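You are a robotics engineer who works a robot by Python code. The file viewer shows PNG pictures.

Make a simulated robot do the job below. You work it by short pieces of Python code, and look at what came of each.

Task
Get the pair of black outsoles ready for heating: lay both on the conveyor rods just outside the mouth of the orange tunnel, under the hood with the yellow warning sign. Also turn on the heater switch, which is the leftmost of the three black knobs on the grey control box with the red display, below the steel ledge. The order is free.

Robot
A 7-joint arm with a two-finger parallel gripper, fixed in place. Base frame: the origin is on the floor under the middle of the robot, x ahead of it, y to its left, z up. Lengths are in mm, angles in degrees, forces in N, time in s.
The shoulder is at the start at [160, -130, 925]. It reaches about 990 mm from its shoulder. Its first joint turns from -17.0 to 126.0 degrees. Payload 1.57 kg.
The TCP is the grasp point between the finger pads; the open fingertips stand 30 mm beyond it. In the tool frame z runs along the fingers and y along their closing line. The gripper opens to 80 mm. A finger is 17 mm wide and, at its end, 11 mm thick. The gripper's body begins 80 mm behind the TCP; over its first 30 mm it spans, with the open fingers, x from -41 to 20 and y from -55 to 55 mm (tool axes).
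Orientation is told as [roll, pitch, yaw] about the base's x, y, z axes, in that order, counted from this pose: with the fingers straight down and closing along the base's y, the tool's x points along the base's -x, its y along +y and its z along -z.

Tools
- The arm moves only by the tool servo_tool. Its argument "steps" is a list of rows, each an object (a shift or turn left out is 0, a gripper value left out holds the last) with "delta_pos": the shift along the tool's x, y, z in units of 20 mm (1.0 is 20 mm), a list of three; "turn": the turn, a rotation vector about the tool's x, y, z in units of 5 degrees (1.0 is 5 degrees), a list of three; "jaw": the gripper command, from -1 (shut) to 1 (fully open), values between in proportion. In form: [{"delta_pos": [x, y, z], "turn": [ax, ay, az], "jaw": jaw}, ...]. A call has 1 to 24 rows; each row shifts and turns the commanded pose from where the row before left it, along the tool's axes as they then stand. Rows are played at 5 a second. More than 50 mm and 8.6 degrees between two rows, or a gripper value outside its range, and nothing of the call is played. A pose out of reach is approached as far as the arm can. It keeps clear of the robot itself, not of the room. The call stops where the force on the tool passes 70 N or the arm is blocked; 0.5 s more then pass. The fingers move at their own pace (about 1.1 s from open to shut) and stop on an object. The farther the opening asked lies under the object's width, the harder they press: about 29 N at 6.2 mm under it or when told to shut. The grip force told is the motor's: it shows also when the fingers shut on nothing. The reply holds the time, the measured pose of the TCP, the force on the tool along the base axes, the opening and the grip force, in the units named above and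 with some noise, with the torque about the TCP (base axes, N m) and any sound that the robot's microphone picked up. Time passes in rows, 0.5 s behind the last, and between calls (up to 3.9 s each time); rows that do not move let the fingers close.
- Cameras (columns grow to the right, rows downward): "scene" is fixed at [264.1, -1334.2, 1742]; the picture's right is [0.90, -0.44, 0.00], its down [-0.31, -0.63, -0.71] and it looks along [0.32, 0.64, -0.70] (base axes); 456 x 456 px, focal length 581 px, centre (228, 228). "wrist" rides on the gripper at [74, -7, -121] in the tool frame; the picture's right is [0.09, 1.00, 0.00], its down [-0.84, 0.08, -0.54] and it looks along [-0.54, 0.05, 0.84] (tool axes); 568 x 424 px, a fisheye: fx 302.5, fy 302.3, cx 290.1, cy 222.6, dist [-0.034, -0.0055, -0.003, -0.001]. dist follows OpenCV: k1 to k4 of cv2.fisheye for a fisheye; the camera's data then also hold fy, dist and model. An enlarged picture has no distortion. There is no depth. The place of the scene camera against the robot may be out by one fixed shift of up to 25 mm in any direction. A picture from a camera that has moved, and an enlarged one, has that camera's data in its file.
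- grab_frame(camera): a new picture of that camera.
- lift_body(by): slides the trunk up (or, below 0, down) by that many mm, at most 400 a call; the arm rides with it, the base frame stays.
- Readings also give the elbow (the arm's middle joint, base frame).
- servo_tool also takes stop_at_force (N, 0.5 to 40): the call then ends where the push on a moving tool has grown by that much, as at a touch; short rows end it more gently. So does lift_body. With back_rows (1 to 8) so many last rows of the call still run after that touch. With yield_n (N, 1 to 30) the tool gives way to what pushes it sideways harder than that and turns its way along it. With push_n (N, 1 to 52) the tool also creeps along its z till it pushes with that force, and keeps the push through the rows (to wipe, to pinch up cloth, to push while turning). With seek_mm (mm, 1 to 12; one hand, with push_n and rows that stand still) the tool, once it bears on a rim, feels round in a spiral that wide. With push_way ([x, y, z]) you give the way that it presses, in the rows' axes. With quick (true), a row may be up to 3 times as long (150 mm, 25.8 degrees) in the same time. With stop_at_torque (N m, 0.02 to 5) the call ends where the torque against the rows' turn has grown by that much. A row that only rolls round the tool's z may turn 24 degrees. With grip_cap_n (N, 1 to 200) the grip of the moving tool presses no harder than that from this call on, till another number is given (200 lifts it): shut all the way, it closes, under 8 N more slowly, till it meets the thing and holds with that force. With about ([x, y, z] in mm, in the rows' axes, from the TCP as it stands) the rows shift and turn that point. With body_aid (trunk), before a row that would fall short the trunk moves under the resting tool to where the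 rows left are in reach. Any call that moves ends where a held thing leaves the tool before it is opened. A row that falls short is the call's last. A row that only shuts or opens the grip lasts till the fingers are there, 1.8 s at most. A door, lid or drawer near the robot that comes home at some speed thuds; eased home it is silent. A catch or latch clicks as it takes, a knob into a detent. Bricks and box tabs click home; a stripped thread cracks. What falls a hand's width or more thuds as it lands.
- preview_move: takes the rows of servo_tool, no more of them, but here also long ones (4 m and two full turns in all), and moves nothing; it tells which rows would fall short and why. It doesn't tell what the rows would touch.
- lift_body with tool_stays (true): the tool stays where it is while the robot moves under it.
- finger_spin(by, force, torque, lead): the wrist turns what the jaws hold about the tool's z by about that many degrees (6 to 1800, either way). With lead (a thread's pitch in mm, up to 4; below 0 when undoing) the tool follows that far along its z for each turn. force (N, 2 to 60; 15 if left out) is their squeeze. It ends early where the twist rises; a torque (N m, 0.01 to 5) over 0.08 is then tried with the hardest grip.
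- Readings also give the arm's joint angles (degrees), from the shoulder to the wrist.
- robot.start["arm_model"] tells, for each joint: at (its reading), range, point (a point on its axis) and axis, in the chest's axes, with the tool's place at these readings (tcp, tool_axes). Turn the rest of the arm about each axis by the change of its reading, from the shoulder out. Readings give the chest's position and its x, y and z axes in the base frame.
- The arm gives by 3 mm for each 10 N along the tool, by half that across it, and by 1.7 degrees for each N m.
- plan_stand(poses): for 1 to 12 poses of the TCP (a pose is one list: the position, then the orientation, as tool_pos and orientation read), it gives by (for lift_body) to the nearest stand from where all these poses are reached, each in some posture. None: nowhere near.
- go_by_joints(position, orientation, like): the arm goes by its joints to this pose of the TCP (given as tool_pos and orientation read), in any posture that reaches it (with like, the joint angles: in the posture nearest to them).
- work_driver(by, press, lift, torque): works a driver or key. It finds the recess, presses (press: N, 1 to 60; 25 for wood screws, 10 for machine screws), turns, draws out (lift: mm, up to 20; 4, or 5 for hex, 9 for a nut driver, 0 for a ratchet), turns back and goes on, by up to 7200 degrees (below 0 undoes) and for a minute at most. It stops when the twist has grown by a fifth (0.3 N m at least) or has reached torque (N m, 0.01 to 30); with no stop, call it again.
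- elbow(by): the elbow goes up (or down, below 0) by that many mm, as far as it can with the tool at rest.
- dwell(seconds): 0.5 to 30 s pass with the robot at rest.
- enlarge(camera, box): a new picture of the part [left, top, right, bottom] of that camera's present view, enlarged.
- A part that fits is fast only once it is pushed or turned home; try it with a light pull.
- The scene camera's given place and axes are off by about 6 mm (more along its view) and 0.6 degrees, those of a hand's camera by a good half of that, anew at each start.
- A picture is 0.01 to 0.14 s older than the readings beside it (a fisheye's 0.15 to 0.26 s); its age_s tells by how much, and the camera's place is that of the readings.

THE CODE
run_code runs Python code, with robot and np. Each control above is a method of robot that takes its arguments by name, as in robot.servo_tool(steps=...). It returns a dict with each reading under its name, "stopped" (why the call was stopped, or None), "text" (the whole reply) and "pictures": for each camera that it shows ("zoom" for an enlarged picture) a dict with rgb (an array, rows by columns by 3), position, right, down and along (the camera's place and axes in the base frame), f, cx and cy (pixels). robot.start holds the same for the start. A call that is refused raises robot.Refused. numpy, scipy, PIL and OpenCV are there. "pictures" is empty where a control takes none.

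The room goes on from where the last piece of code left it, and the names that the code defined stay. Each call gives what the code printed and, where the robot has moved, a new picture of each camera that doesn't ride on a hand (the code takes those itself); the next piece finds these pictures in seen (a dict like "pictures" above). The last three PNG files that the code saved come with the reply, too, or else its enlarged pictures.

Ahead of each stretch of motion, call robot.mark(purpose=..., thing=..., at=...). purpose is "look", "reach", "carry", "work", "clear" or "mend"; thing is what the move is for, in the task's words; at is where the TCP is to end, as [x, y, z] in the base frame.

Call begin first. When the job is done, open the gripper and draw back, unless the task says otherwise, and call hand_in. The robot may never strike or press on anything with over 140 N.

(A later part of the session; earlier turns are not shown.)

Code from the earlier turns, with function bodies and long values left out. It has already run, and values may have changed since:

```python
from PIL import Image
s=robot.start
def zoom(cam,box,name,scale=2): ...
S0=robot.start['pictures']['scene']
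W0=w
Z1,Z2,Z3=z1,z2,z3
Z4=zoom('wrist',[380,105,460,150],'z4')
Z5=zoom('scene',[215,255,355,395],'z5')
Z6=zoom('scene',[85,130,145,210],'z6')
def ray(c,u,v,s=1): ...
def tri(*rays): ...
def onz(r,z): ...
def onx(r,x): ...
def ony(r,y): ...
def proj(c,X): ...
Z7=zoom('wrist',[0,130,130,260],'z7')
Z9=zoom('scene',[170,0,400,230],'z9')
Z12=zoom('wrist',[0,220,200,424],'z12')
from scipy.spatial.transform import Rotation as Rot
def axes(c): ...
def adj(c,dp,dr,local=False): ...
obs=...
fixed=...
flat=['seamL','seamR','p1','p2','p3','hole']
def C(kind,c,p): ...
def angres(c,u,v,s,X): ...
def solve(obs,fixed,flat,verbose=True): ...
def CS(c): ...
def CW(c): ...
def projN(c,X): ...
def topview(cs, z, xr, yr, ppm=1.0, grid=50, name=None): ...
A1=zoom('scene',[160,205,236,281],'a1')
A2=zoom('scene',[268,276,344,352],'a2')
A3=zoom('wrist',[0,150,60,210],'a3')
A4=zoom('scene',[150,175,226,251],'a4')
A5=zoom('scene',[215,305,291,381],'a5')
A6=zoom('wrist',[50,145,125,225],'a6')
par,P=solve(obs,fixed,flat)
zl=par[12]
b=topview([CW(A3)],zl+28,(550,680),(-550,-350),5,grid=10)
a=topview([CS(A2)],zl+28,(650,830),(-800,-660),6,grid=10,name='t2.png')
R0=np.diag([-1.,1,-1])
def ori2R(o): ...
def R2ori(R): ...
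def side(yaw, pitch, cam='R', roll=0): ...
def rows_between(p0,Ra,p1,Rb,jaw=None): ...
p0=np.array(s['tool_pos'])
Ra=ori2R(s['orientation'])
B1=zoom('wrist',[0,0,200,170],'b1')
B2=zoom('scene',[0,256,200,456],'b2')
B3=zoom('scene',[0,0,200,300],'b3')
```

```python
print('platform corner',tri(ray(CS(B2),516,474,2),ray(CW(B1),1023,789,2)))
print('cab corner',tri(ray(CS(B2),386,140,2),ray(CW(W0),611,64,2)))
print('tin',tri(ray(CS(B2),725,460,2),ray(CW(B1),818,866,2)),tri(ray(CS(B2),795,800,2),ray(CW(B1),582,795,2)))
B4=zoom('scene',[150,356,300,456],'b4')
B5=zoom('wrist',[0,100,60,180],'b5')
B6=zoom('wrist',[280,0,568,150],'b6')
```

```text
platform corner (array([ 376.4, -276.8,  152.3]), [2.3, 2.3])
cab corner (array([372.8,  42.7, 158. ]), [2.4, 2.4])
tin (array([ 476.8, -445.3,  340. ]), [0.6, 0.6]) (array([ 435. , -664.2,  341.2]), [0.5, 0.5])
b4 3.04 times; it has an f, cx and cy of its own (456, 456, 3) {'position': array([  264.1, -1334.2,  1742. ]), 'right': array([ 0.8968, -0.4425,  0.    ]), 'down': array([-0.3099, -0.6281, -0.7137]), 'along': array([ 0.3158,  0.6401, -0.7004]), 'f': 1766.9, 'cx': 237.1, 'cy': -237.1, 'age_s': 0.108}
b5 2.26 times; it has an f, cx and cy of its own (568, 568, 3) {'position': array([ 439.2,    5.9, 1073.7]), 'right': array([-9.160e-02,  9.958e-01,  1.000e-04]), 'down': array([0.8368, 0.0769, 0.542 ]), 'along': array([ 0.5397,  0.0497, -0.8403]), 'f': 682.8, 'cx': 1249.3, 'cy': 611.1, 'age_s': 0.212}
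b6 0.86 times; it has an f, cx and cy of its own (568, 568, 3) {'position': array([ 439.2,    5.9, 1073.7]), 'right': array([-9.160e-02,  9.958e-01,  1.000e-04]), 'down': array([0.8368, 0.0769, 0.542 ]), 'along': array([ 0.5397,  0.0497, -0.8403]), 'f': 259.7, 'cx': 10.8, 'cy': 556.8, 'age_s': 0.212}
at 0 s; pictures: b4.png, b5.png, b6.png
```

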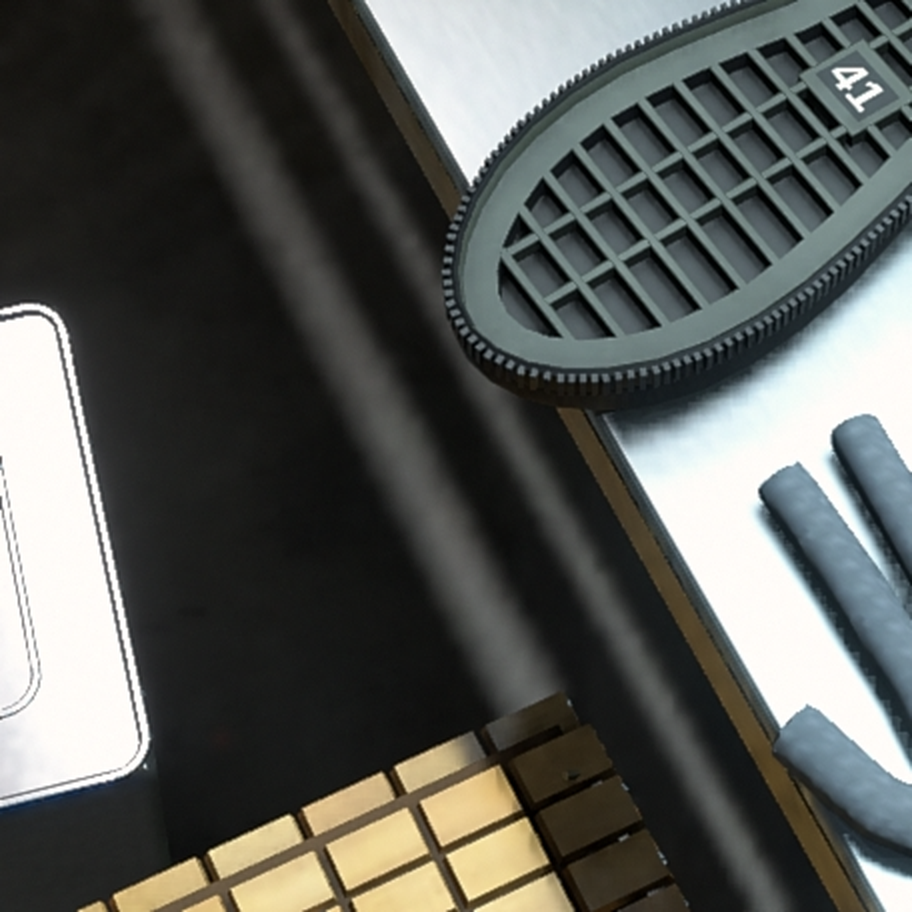

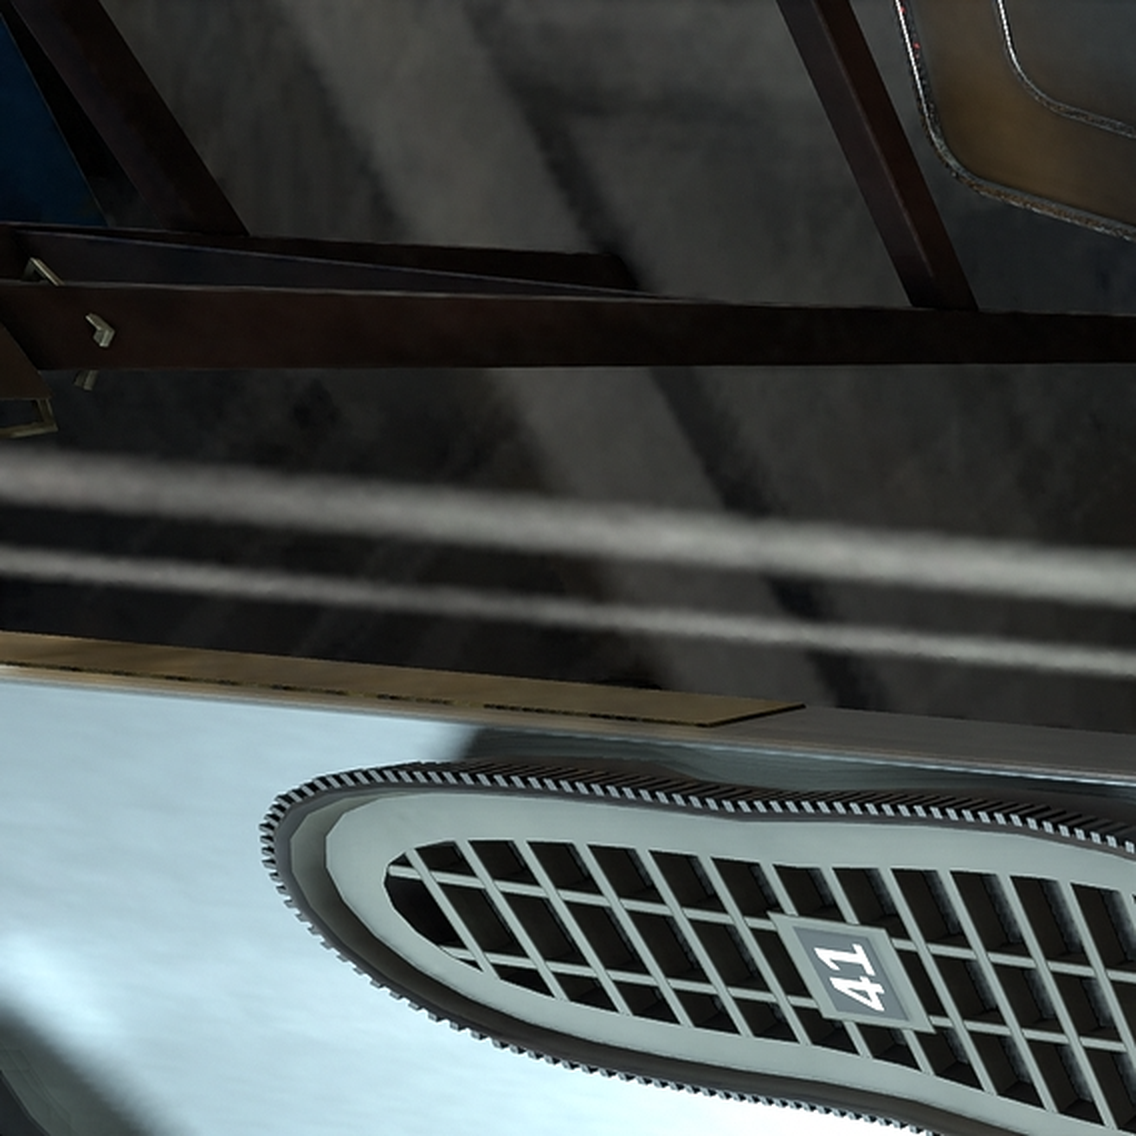

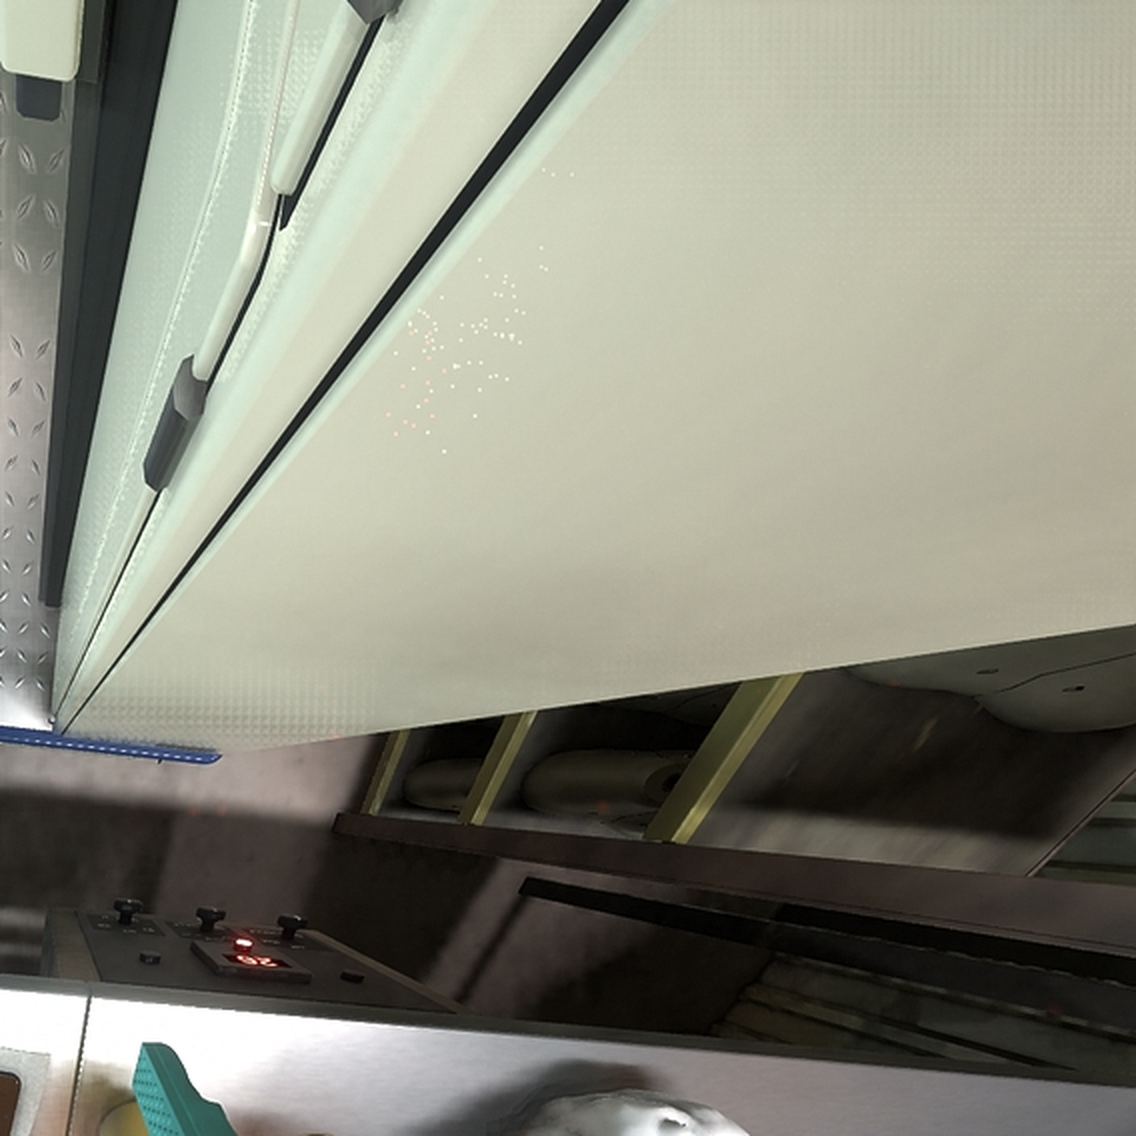

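```python
print('post',tri(ray(CS(B3),225,660,2),ray(CW(B6),337,825,2)))
print('post2',tri(ray(CS(B3),200,485,2),ray(CW(B6),525,885,2)))
for uv in [(220,753),(600,700),(1136,622)]: print('cab far edge',onx(ray(CW(B6),*uv,2),375))
for uv in [(62,733),(300,420),(615,0)]: print('cab seam',onx(ray(CW(B6),*uv,2),375))
for uv in [(250,812),(150,480),(90,280),(35,0)]: print('cab edge scene',ony(ray(CS(B3),*uv,2),42))
print('rack',tri(ray(CS(B4),560,693,2),ray(CW(B1),165,921,2)))
print('rack leg',onz(ray(CW(B1),703,866,2),0))
# control box
for n,uv in dict(botL=(357,528),).items(): print(n,onx(ray(CW(Z4),1136-uv[0],1136-uv[1],2),572))
for n,uv in dict(kroot=(535,485),kfaceL=(412,590),kfaceR=(598,590),off=(475,436),on=(637,467),k2root=(1013,530)).items():
    print(n,[onx(ray(CW(Z4),1136-uv[0],1136-uv[1],2),x) for x in (550,574)])
print('root',tri(ray(CS(Z6),312,360,2),ray(CW(Z4),1136-535,1136-485,2)))
print('on',tri(ray(CS(Z6),338,375,2),ray(CW(Z4),1136-637,1136-467,2)))
M=s['arm_model']
AT=np.array(M['at']);PT=np.array(M['point']);AX=np.array(M['axis']);AX/=np.linalg.norm(AX,axis=1)[:,None]
LIM=np.array(M['range']);TCP0=np.array(M['tcp']);TA0=np.array(M['tool_axes']).T
def rod(a,t):
    K=np.array([[0,-a[2],a[1]],[a[2],0,-a[0]],[-a[1],a[0],0]]);return np.eye(3)+np.sin(t)*K+(1-np.cos(t))*K@K
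def fk(q,cz=924.3):
    R=np.eye(3);t=np.array([160.7,0.8,cz]);pts=[];axs=[]
    for i in range(7):
        pts.append(R@PT[i]+t);axs.append(R@AX[i])
        Ri=rod(AX[i],np.radians(q[i]-AT[i]))
        t=t+R@(PT[i]-Ri@PT[i]);R=R@Ri
    return R@TCP0+t,R@TA0,np.array(pts),np.array(axs)
print(fk(AT)[2]); print(fk(np.zeros(7))[0],fk(np.zeros(7))[2].round(0),fk(np.zeros(7))[1].round(2))
for cam in 'RL':
  for yaw,pitch in [(0,0),(30,30),(45,45),(60,45),(70,20)]:
    print(cam,yaw,pitch,robot.plan_stand(poses=[[546,345,430]+R2ori(side(yaw,pitch,cam))])['text'])
```

```text
post (array([454.9, 589.9, -18.8]), [1.2, 1.2])
post2 (array([523.1, 998.2, -20.5]), [1.1, 1.1])
cab far edge [375.  312.1  81.2]
cab far edge [375.  304.9 729.9]
cab far edge [375.  299.6 888.4]
cab seam [375.   58.9 125.2]
cab seam [375.   54.6 922.3]
cab seam [375.   53.9 985.4]
cab edge scene [383.7  42.  257.4]
cab edge scene [372.4  42.  723. ]
cab edge scene [367.5  42.  933.4]
cab edge scene [ 381.9   42.  1165.7]
rack (array([ 544.5, -811.4,  573.1]), [0.8, 0.8])
rack leg [ 510.7 -833.7    0. ]
botL [572.  414.7 360.6]
kroot [array([550. , 290.7, 529.3]), array([574. , 350.6, 413.5])]
kfaceL [array([550. , 365.4, 418.7]), array([574. , 441.2, 279.5])]
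kfaceR [array([550. , 317.6, 438.3]), array([574. , 383.3, 303.2])]
off [array([550. , 286.5, 562.2]), array([574. , 345.5, 453.4])]
on [array([550. , 263.6, 550.8]), array([574. , 317.7, 439.5])]
k2root [array([550. , 205. , 529.9]), array([574. , 246.8, 414.1])]
root (array([572.6, 347.1, 420.2]), [0.0, 0.0])
on (array([575.1, 321.2, 432.4]), [0.4, 0.4])
[[ 160.4 -129.4  824.7]
 [ 160.4 -129.5  924.7]
 [ 164.7 -129.7 1045.5]
 [ 211.  -115.3 1326. ]
 [ 320.1  -69.7 1301.5]
 [ 512.6   12.3 1178.1]
 [ 512.6   12.3 1108.1]]
[ 159.95070566 -129.78619136 1909.74559266] [[ 160. -129.  825.]
 [ 160. -129.  925.]
 [ 160. -129. 1046.]
 [ 199. -130. 1328.]
 [ 160. -130. 1442.]
 [ 160. -130. 1685.]
 [ 160. -130. 1755.]] [[ 1.  0. -0.]
 [-0.  1. -0.]
 [ 0.  0.  1.]]
R 0 0 by: None
R 30 30 by: None
R 45 45 by: 0.0
R 60 45 by: 0.0
R 70 20 by: 0.0
L 0 0 by: None
L 30 30 by: None
L 45 45 by: 0.0
L 60 45 by: 0.0
L 70 20 by: 0.0
at 0 s; pictures: scene
```

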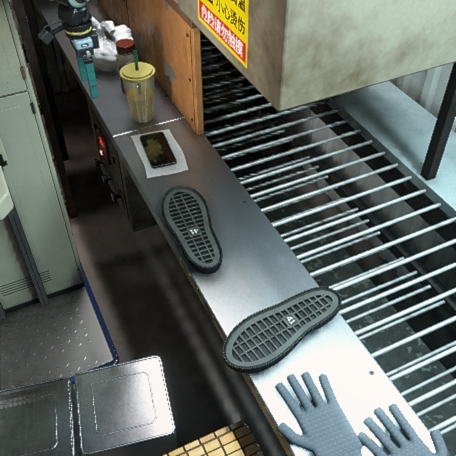

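```python
def ik(p,R,q0,cz=924.3,it=60,qref=None,wref=0.0):
    q=np.array(q0,float)
    for i in range(it):
        t,Rt,pts,axs=fk(q,cz)
        e=np.r_[(p-t)/300,Rot.from_matrix(R@Rt.T).as_rotvec()]
        if np.abs(e).max()<2e-4 and (qref is None or i>8): break
        J=np.vstack([np.cross(axs,t-pts).T/300,axs.T])
        free=np.ones(7,bool)
        for k in range(3):
            Jf=J*free
            Ji=Jf.T@np.linalg.inv(Jf@Jf.T+1e-4*np.eye(6))
            dq=Ji@e
            if qref is not None: dq+=(np.diag(free*1.)-Ji@Jf)@np.radians(qref-q)*wref
            dq=np.degrees(dq); dq*=min(1,15/max(np.abs(dq).max(),1e-9))
            bad=((q+dq<LIM[:,0])&(dq<0)&(q<=LIM[:,0]+1e-6))|((q+dq>LIM[:,1])&(dq>0)&(q>=LIM[:,1]-1e-6))
            if not (bad&free).any(): break
            free&=~bad
        q=np.clip(q+dq,LIM[:,0],LIM[:,1])
    t,Rt,pts,axs=fk(q,cz)
    return q,np.linalg.norm(p-t)+5*np.degrees(np.linalg.norm(Rot.from_matrix(R@Rt.T).as_rotvec()))
BOX={'cab':([-100,42,150],[375,305,1500]),'ledge':([562,-1500,690],[806,900,720]),'ctl':([565,60,360],[800,430,700]),
     'hood':([785,-470,1055],[1300,300,1600]),'tunnel':([783,-36,700],[1300,900,1100]),'cup':([615,85,719],[725,320,935]),
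     'post':([435,580,0],[475,620,1500]),'tins':([0,-680,0],[485,-430,345]),'rack':([100,-1200,0],[550,-805,580]),'base':([-300,-290,0],[390,310,155]),'rods':([800,-1500,600],[1250,900,700])}
def dbox(X,b):
    return np.linalg.norm(np.maximum(np.maximum(np.array(b[0])-X,X-np.array(b[1])),0),axis=-1)
def armclear(q,cz,boxes=None):
    t,R,pts,_=fk(q,cz)
    S=[];rad=[]
    for a,b,r in [(pts[1],pts[3],55),(pts[3],pts[4],50),(pts[4],pts[5],45),(pts[5],t-R[:,2]*130,42)]:
        for f in np.linspace(0,1,7): S.append(a+(b-a)*f);rad.append(r)
    S.append(t+R@[78,-7,-128]);rad.append(25)
    S=np.array(S);rad=np.array(rad)
    return {k:float((dbox(S,b)-rad).min().round(0)) for k,b in (boxes or BOX).items()}
def knobpose(K,al,ph,cam=1,beyond=14):
    a,f=np.radians([al,ph])
    u=np.array([0,np.cos(f),-np.sin(f)])
    z=np.sin(a)*np.array([1,0,0])+np.cos(a)*u
    x=cam*(-np.cos(a)*np.array([1,0,0])+np.sin(a)*u)
    R=np.array([x,np.cross(z,x),z]).T
    return np.array(K)-beyond*z,R
K=np.array([551,345,427.])
rng=np.random.default_rng(0)
for cz in (925,800,650,500):
  for al in (28,):
    for ph in (20,40,60,80,100):
        p,R=knobpose(K,al,ph)
        best=None
        for k in range(25):
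            q,e=ik(p,R,rng.uniform(LIM[:,0],LIM[:,1])*0.8,cz)
            if e<1:
                c=armclear(q,cz); m=min(c.values())
                if best is None or m>best[0]: best=(m,min(c,key=c.get),q.round(0),fk(q,cz)[2][3].round(0))
        print(cz,al,ph,best)
for al in (20,28,35):
  for ph in (0,20,40,60,80,100):
    p,R=knobpose(K,al,ph); print(al,ph,robot.plan_stand(poses=[list(p)+R2ori(R)])['text'],end=' | ')
  print()
```

```text
925 28 20 (15.0, 'cab', array([ 17., 131.,  60.,  93., -44., -34.,  -1.]), array([ 448., -181.,  645.]))
925 28 40 (15.0, 'cab', array([ 17., 138.,  73.,  99.,  -3., -45., -55.]), array([ 422., -171.,  620.]))
925 28 60 (9.0, 'ledge', array([-15.,  96.,  46.,  98.,  22., -52., -15.]), array([538.,   1., 859.]))
925 28 80 (19.0, 'cab', array([  -8.,  128.,   87.,   90., -158.,   84.,  104.]), array([467., -48., 675.]))
925 28 100 None
800 28 20 (15.0, 'cab', array([ 15., 116.,  62., 111., 156.,  45., 172.]), array([ 510., -189.,  605.]))
800 28 40 (-3.0, 'ledge', array([-15.,  78.,  37., 114.,  -1., -54.,  22.]), array([541.,  -3., 852.]))
800 28 60 (12.0, 'ledge', array([-15.,  78.,  47., 110.,  33., -51., -13.]), array([539.,   2., 860.]))
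800 28 80 (19.0, 'cab', array([ -12.,  135.,  111.,  101., -164.,  103.,   88.]), array([441., -34., 525.]))
800 28 100 None
650 28 20 (15.0, 'cab', array([ 15., 104.,  73., 125.,  -2., -53., -17.]), array([ 546., -193.,  544.]))
650 28 40 (15.0, 'cab', array([ 10., 104.,  85., 124.,  26., -67., -43.]), array([ 551., -158.,  549.]))
650 28 60 (15.0, 'cab', array([  -5.,  125.,  113.,  117., -152.,  100.,  100.]), array([493., -66., 429.]))
650 28 80 (15.0, 'ledge', array([ -15.,   65.,   63.,  106., -103.,   65.,  128.]), array([511.,   1., 806.]))
650 28 100 None
500 28 20 (15.0, 'cab', array([-14.,  37.,  37., 130., -10., -50.,  62.]), array([415., -44., 803.]))
500 28 40 (15.0, 'cab', array([ 10.,  74.,  90., 125.,  48., -59., -32.]), array([ 548., -155.,  613.]))
500 28 60 (2.0, 'ctl', array([  2.,  73.,  94., 115.,  68., -74., -52.]), array([ 545., -104.,  624.]))
500 28 80 (19.0, 'cab', array([ -9.,  55.,  77., 103.,  92., -72., -65.]), array([485., -37., 723.]))
500 28 100 None
20 0 by: -100.0 | 20 20 by: 0.0 | 20 40 by: 0.0 | 20 60 by: 0.0 | 20 80 by: 0.0 | 20 100 by: None | 
28 0 by: -100.0 | 28 20 by: 0.0 | 28 40 by: 0.0 | 28 60 by: 0.0 | 28 80 by: 0.0 | 28 100 by: None | 
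35 0 by: None | 35 20 by: None | 35 40 by: None | 35 60 by: None | 35 80 by: None | 35 100 by: None |
at 0 s; pictures: scene
```

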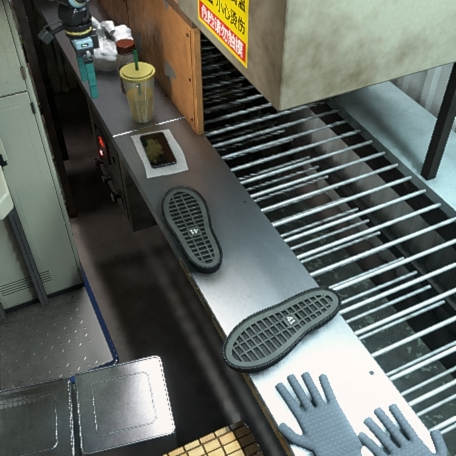

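```python
a=topview([CS(Z2),CS(A1),CS(A4)],zl+28,(540,700),(-550,-230),3.5,grid=20)
b=topview([CW(Z7),CW(A3),CW(A6)],zl+28,(540,700),(-550,-230),3.5,grid=20)
Image.fromarray(np.hstack([a,b])).save('t1.png')
a=topview([CS(Z5),CS(A2),CS(A5)],zl+28,(500,840),(-840,-660),3.5,grid=20,name='t2.png')
```

```text
at 0 s; pictures: t1.png, t2.png
```

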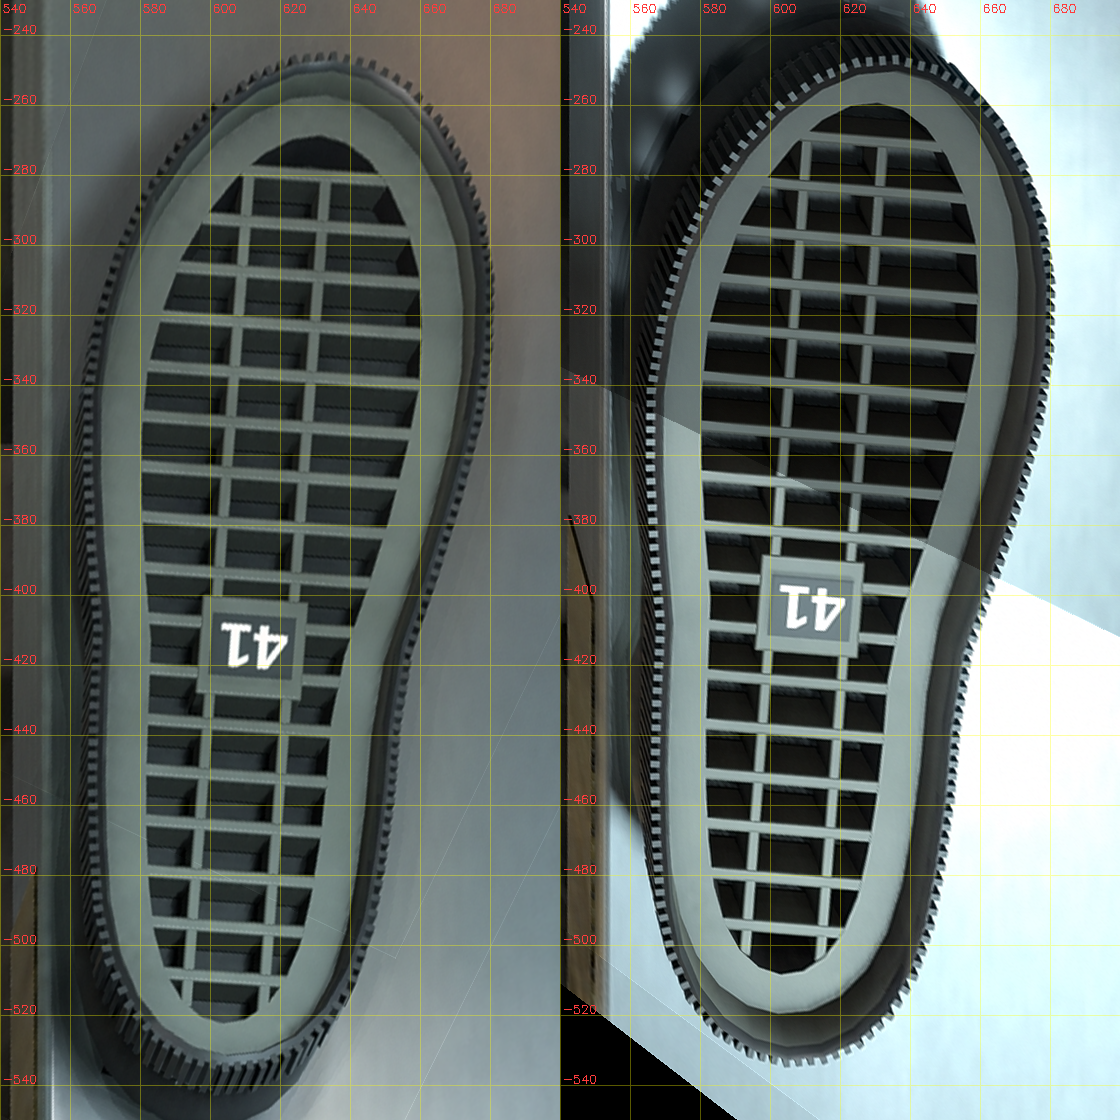

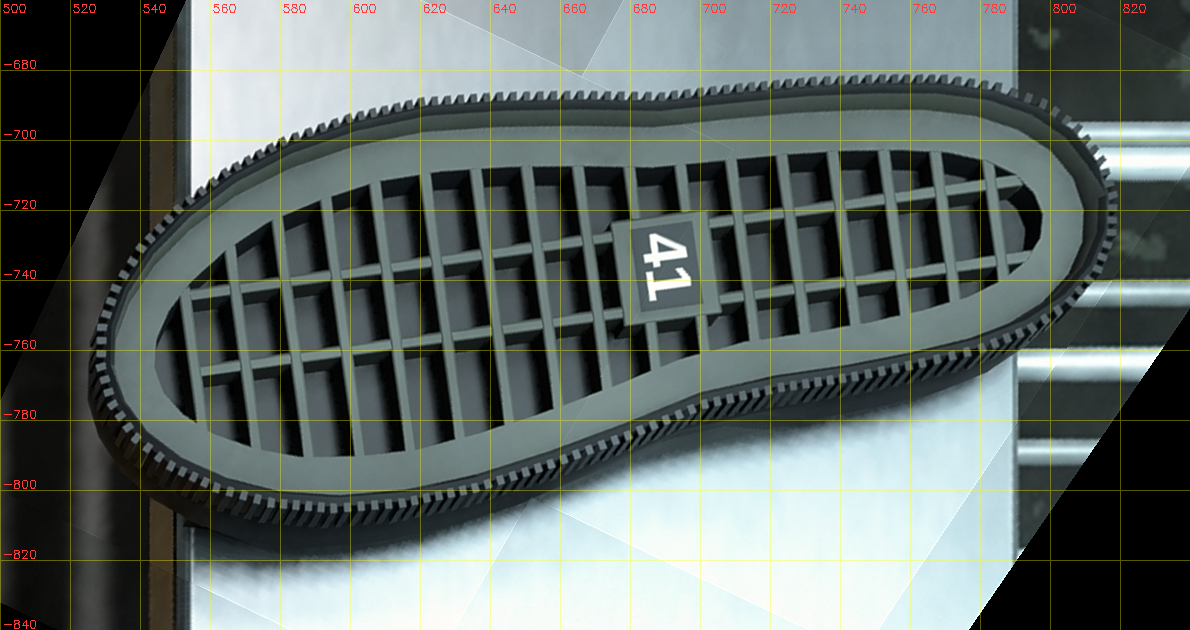

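```python
def tri_y(r1,r2):  # point of a line along y, seen by two rays: intersect in the x-z plane
    A=np.array([[r1[1][0],-r2[1][0]],[r1[1][2],-r2[1][2]]]);b=(r2[0]-r1[0])[[0,2]]
    t=np.linalg.solve(A,b);return (r1[0]+t[0]*r1[1]).round(1),(r2[0]+t[1]*r2[1]).round(1)
print('hood edge',tri_y(ray(CS(Z9),437,437,2),ray(CW(Z12),300,850,2)),tri_y(ray(CS(Z9),437,437,2),ray(CW(Z12),300,830,2)))
print('sign bottom',tri_y(ray(CS(Z9),305,268,2),ray(CW(Z12),300,1027,2)))
print('rod ends',tri_y(ray(CS(Z9),850,606,2),ray(CW(Z12),530,312,2)))
print('ledge back',tri_y(ray(CS(Z9),300,752,2),ray(CW(Z7),800,915,2)))
from scipy.spatial.transform import Slerp
from scipy.interpolate import CubicSpline, PchipInterpolator
def path(way,step=42,ang=7.5,ease=True,n=None):
    # way: list of (p,R,jaw); smooth through the points; returns list of (p,R,jaw)
    Pp=np.array([w_[0] for w_ in way],float);Rs=Rot.from_matrix([w_[1] for w_ in way]);Jw=[w_[2] for w_ in way]
    d=[max(np.linalg.norm(Pp[i+1]-Pp[i])/step,np.degrees((Rs[i].inv()*Rs[i+1]).magnitude())/ang,0.3) for i in range(len(way)-1)]
    T=np.r_[0,np.cumsum(d)]
    f=PchipInterpolator(T,Pp,axis=0) if len(way)>2 else (lambda t: np.array([np.interp(t,T,Pp[:,k]) for k in range(3)]))
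    sl=Slerp(T,Rs)
    N=n or int(np.ceil(T[-1]))+(1 if ease else 0)
    while True:
        wts=np.ones(N)
        if ease and N>=4: wts[0]=wts[-1]=0.5
        ts=np.minimum(np.cumsum(wts)/wts.sum()*T[-1],T[-1])
        out=[(np.array(f(t)),sl(t).as_matrix(),float(np.interp(t,T,Jw))) for t in ts]
        seq=[way[0]]+out
        ok=all(np.linalg.norm(b[0]-a[0])<49 and np.degrees(Rot.from_matrix(a[1].T@b[1]).magnitude())<8.5 for a,b in zip(seq,seq[1:]))
        if ok: return out
        N+=1
def torows(start,pts):
    rows=[];p,R=start[0],start[1]
    for q,Rq,j in pts:
        rows.append(rows_between(np.array(p,float),R,q,Rq,j));p,R=q,Rq
    return rows
def sim(q,pts,cz=924.3,every=3):
    for i,(p,R,j) in enumerate(pts):
        q,e=ik(p,R,q,cz)
        if i%every==0 or i==len(pts)-1 or e>2:
            c=armclear(q,cz);k=sorted(c,key=c.get)[:2]
            print(i,p.round(0),'err',round(e,1),q.round(0),'elb',fk(q,cz)[2][3].round(0),[(a,c[a]) for a in k])
    return q
Rp=ori2R([0,0,-15])
for cam in 'LR':
    print(cam)
    q=sim(AT,path([(p0,Ra,1),(np.array([685,-385,800]),Rp,1)]),every=20)
    q=sim(q,path([(np.array([644,-385,755]),Rp,1),(np.array([650,-385,810]),Rp,1),(np.array([480,-380,735]),side(0,0,cam),1),(np.array([528,-380,735]),side(0,0,cam),1)]))
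    q=sim(q,path([(np.array([528,-380,735]),side(0,0,cam),1),(np.array([560,-380,830]),side(0,10,cam),1),(np.array([1020,-215,790]),side(-20,22,cam),1)]))
```

```text
hood edge (array([ 778.2, -487. , 1082. ]), array([ 778.2, -228.6, 1082. ])) (array([ 780.9, -482.6, 1078.6]), array([ 780.9, -234.8, 1078.6]))
sign bottom (array([ 771.9, -353.6, 1107.8]), array([ 771.9, -192.1, 1107.8]))
rod ends (array([1249.6, -314.5,  699. ]), array([1249.6, -743.8,  699. ]))
ledge back (array([ 807.7, -301.4,  714.7]), array([ 807.7, -409. ,  714.7]))
L
0 [521.  -6. 945.] err 0.0 [  4.   3.  24. 119.  -1.  58.  21.] elb [ 216. -118. 1325.] [('cab', 52.0), ('cup', 150.0)]
11 [ 685. -385.  800.] err 0.0 [30. 38.  7. 90. -5. 52. -7.] elb [ 404. -268. 1216.] [('hood', 59.0), ('cab', 117.0)]
0 [ 647. -385.  781.] err 0.0 [32. 36.  6. 99. -5. 46. -8.] elb [ 389. -269. 1228.] [('hood', 102.0), ('cab', 117.0)]
3 [ 641. -385.  806.] err 0.0 [ 43.  32.  13. 104.   8.  40. -15.] elb [ 345. -289. 1248.] [('cab', 117.0), ('hood', 144.0)]
6 [ 606. -384.  791.] err 0.1 [ 67.  33.  31. 117.  32.  26. -35.] elb [ 275. -347. 1246.] [('cab', 116.0), ('ledge', 140.0)]
9 [ 558. -382.  770.] err 0.0 [100.  51.  58. 130.  51.   9. -60.] elb [ 138. -456. 1163.] [('cab', 116.0), ('ledge', 123.0)]
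12 [ 512. -381.  749.] err 0.0 [122.  83.  69. 138.  48.  -5. -71.] elb [ -22. -489.  958.] [('cab', 116.0), ('ledge', 142.0)]
15 [ 483. -380.  737.] err 0.0 [124.  84.  53. 141. -76. -26.  49.] elb [ -39. -481.  943.] [('cab', 116.0), ('ledge', 168.0)]
18 [ 528. -380.  735.] err 0.0 [116.  90.  52. 138. -67. -37.  43.] elb [   9. -504.  900.] [('cab', 116.0), ('ledge', 123.0)]
0 [ 532. -380.  754.] err 0.0 [115.  86.  54. 140. -62. -37.  42.] elb [  15. -507.  927.] [('cab', 116.0), ('ledge', 123.0)]
3 [ 564. -380.  830.] err 0.0 [110.  67.  65. 144. -37. -36.  44.] elb [  66. -496. 1068.] [('cab', 116.0), ('ledge', 141.0)]
6 [ 614. -372.  830.] err 0.0 [ 98.  63.  64. 141. -24. -44.  42.] elb [ 145. -496. 1095.] [('ledge', 114.0), ('cab', 116.0)]
9 [ 683. -351.  827.] err 0.0 [ 83.  60.  62. 135. -10. -50.  40.] elb [ 237. -482. 1109.] [('ledge', 99.0), ('cab', 116.0)]
12 [ 770. -319.  822.] err 0.0 [ 67.  60.  60. 124.   5. -53.  37.] elb [ 332. -447. 1108.] [('ledge', 98.0), ('cab', 116.0)]
15 [ 875. -276.  811.] err 0.0 [ 50.  63.  57. 106.  19. -53.  32.] elb [ 425. -390. 1086.] [('ledge', 92.0), ('tunnel', 108.0)]
18 [ 998. -224.  794.] err 0.0 [ 30.  71.  53.  78.  34. -47.  21.] elb [ 511. -299. 1034.] [('tunnel', 50.0), ('hood', 95.0)]
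19 [1020. -215.  790.] err 0.0 [ 27.  73.  52.  71.  37. -45.  17.] elb [ 524. -278. 1020.] [('tunnel', 39.0), ('hood', 91.0)]
R
0 [521.  -6. 945.] err 0.0 [  4.   3.  24. 119.  -1.  58.  21.] elb [ 216. -118. 1325.] [('cab', 52.0), ('cup', 150.0)]
11 [ 685. -385.  800.] err 0.0 [30. 38.  7. 90. -5. 52. -7.] elb [ 404. -268. 1216.] [('hood', 59.0), ('cab', 117.0)]
0 [ 647. -385.  781.] err 0.0 [32. 36.  6. 99. -5. 46. -8.] elb [ 389. -269. 1228.] [('hood', 102.0), ('cab', 117.0)]
3 [ 643. -385.  807.] err 0.0 [ 30.  29.   5. 108. -13.  32. -10.] elb [ 359. -239. 1260.] [('cab', 117.0), ('hood', 132.0)]
6 [ 614. -384.  794.] err 0.0 [ 13.  24. -15. 126. -31.   2.  -4.] elb [ 353. -186. 1276.] [('cab', 117.0), ('ledge', 145.0)]
9 [ 574. -383.  776.] err 0.0 [-10.  35. -47. 142. -26. -39. -17.] elb [ 413. -113. 1241.] [('cab', 103.0), ('ledge', 119.0)]
11 [ 545. -382.  764.] err 21.6 [ 37.  32.  -1. 147. -12. -55. -62.] elb [ 358. -280. 1244.] [('ledge', 111.0), ('cab', 117.0)]
12 [ 531. -381.  757.] err 37.7 [ 60.  39.  18. 147. -16. -62. -79.] elb [ 314. -369. 1213.] [('ledge', 107.0), ('cab', 117.0)]
13 [ 518. -381.  752.] err 44.8 [ 75.  49.  27. 147. -26. -67. -93.] elb [ 263. -438. 1165.] [('ledge', 113.0), ('cab', 116.0)]
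14 [ 506. -381.  747.] err 42.2 [  88.   58.   33.  147.  -36.  -67. -107.] elb [ 195. -488. 1110.] [('cab', 116.0), ('ledge', 127.0)]
15 [ 496. -380.  742.] err 30.9 [  98.   66.   36.  147.  -46.  -64. -118.] elb [ 132. -509. 1062.] [('cab', 116.0), ('ledge', 144.0)]
16 [ 488. -380.  739.] err 13.5 [ 104.   70.   38.  147.  -55.  -61. -125.] elb [  88. -513. 1031.] [('cab', 116.0), ('ledge', 158.0)]
18 [ 480. -380.  735.] err 0.0 [ 107.   73.   34.  143.  -74.  -59. -124.] elb [  66. -513. 1012.] [('cab', 116.0), ('ledge', 170.0)]
20 [ 528. -380.  735.] err 0.0 [ 101.   75.   38.  138.  -70.  -59. -125.] elb [ 107. -524.  999.] [('cab', 116.0), ('ledge', 123.0)]
0 [ 532. -380.  754.] err 0.0 [ 101.   71.   40.  140.  -66.  -58. -125.] elb [ 109. -518. 1026.] [('cab', 116.0), ('ledge', 123.0)]
3 [ 564. -380.  830.] err 0.0 [ 100.   52.   52.  144.  -49.  -49. -116.] elb [ 135. -464. 1151.] [('cab', 116.0), ('ledge', 141.0)]
6 [ 614. -372.  830.] err 0.0 [  89.   51.   52.  141.  -33.  -52. -120.] elb [ 196. -457. 1160.] [('ledge', 114.0), ('cab', 116.0)]
9 [ 683. -351.  827.] err 0.0 [  75.   50.   51.  135.  -16.  -53. -124.] elb [ 272. -437. 1163.] [('ledge', 99.0), ('cab', 116.0)]
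12 [ 770. -319.  822.] err 0.0 [  60.   52.   49.  124.    1.  -53. -128.] elb [ 353. -402. 1154.] [('ledge', 98.0), ('cab', 117.0)]
15 [ 875. -276.  811.] err 0.0 [  43.   56.   46.  106.   17.  -49. -136.] elb [ 435. -348. 1126.] [('ledge', 92.0), ('cab', 117.0)]
18 [ 998. -224.  794.] err 0.1 [  25.   65.   40.   78.   36.  -42. -150.] elb [ 515. -266. 1065.] [('tunnel', 74.0), ('hood', 84.0)]
19 [1020. -215.  790.] err 0.0 [  21.   68.   39.   71.   41.  -40. -154.] elb [ 527. -247. 1049.] [('tunnel', 63.0), ('hood', 79.0)]
at 0 s; pictures: none, as the robot has not moved
```

```python
state={'p':p0.copy(),'R':Ra.copy(),'jaw':1.0}
last=s
def show(r):
    print({k:r.get(k) for k in ('stopped','clock','tool_pos','orientation','force','torque','finger_gap','grasp_force','joint angles','elbow','chest position')})
    extra=[l for l in r['text'].split('\n') if l.split(':')[0] not in ('clock','tool_pos','orientation','force','torque','finger_gap','grasp_force','joint angles','elbow','chest position','chest axes','trunk travel left (down, up)')]
    if extra: print(extra)
def cur():
    return (np.array(last['tool_pos'],float),ori2R(last['orientation']),state['jaw'])
def run(pts,check=True,**kw):
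    global last
    assert len(pts)<=24,len(pts)
    rows=torows(cur(),pts)
    if check:
        t=robot.preview_move(steps=rows)['text']
        if not t.startswith('every row'): 
            print('PREVIEW',t); return None
    r=robot.servo_tool(steps=rows,**kw); last=r; state['jaw']=pts[-1][2]; show(r); return r
def go(*way,step=42,ang=7.5,n=None,**kw):
    return run(path([cur()]+[(np.array(p,float),R,j) for p,R,j in way],step,ang,n=n),**kw)
def wrist(name=None):
    w=robot.grab_frame(camera='wrist')['pictures']['wrist']
    if name: Image.fromarray(w['rgb']).resize((1136,848),Image.LANCZOS).save(name+'.png')
    return w
robot.mark(purpose='reach',thing='first black outsole',at=[686,-385,800])
r=go(([686,-385,800],Rp,1))
W1=wrist('w1')
```

```text
{'stopped': None, 'clock': 3.0, 'tool_pos': [683.1, -385.1, 800.5], 'orientation': [0.1, -0.2, -15.0], 'force': [0.7, 0.7, 0.2], 'torque': [0.02, -0.02, -0.02], 'finger_gap': 79.9, 'grasp_force': 0.1, 'joint angles': [30.7, 38.0, 6.9, 90.7, -5.3, 51.5, -7.0], 'elbow': [402.8, -268.1, 1216.7], 'chest position': [160.9, 0.4, 924.3]}
["joints allow a turn about the tool's z of: [220.0, -200.0]"]
at 3 s; pictures: scene, w1.png
```

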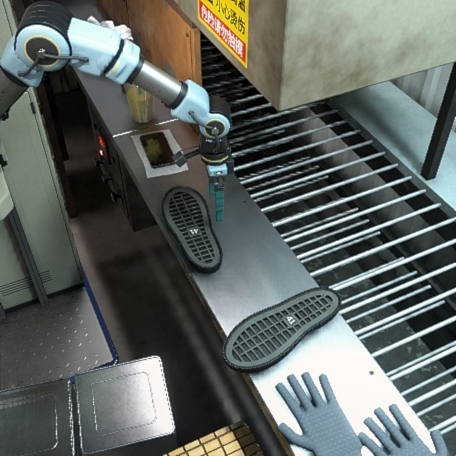

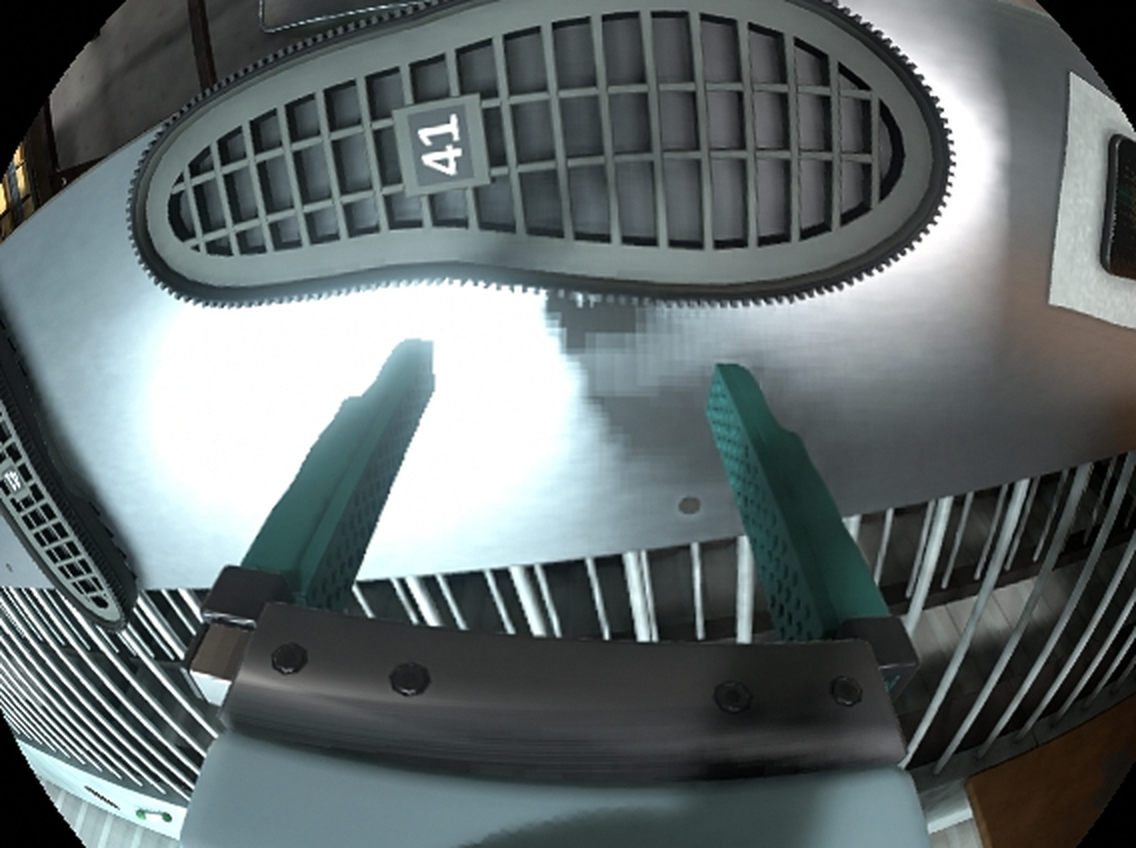

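```python
C1=zoom('wrist',[170,20,290,140],'c1')
C2=zoom('wrist',[300,200,400,300],'c2')
C3=zoom('scene',[182,160,258,236],'c3')
r=robot.grab_frame(camera='wrist'); print(r['pictures']['wrist']['position'], W1['position'])
```

```text
c1 3.12 times; it has an f, cx and cy of its own (568, 568, 3) {'position': array([ 611.2, -373.4,  921.3]), 'right': array([1.677e-01, 9.859e-01, 4.000e-04]), 'down': array([ 0.8275, -0.141 ,  0.5436]), 'along': array([ 0.5359, -0.0908, -0.8394]), 'f': 942.4, 'cx': 530.8, 'cy': 832.6, 'age_s': 0.202}
c2 5.22 times; it has an f, cx and cy of its own (568, 568, 3) {'position': array([ 611.2, -373.4,  921.3]), 'right': array([1.677e-01, 9.859e-01, 4.000e-04]), 'down': array([ 0.8275, -0.141 ,  0.5436]), 'along': array([ 0.5359, -0.0908, -0.8394]), 'f': 1579.3, 'cx': -51.7, 'cy': 127.5, 'age_s': 0.202}
c3 6.00 times; it has an f, cx and cy of its own (456, 456, 3) {'position': array([  264.1, -1334.2,  1742. ]), 'right': array([ 0.8968, -0.4425,  0.    ]), 'down': array([-0.3099, -0.6281, -0.7137]), 'along': array([ 0.3158,  0.6401, -0.7004]), 'f': 3487.4, 'cx': 276.0, 'cy': 408.0, 'age_s': 0.098}
[ 611.2 -373.4  921.3] [ 611.2 -373.4  921.3]
at 3 s; pictures: c1.png, c2.png, c3.png
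```

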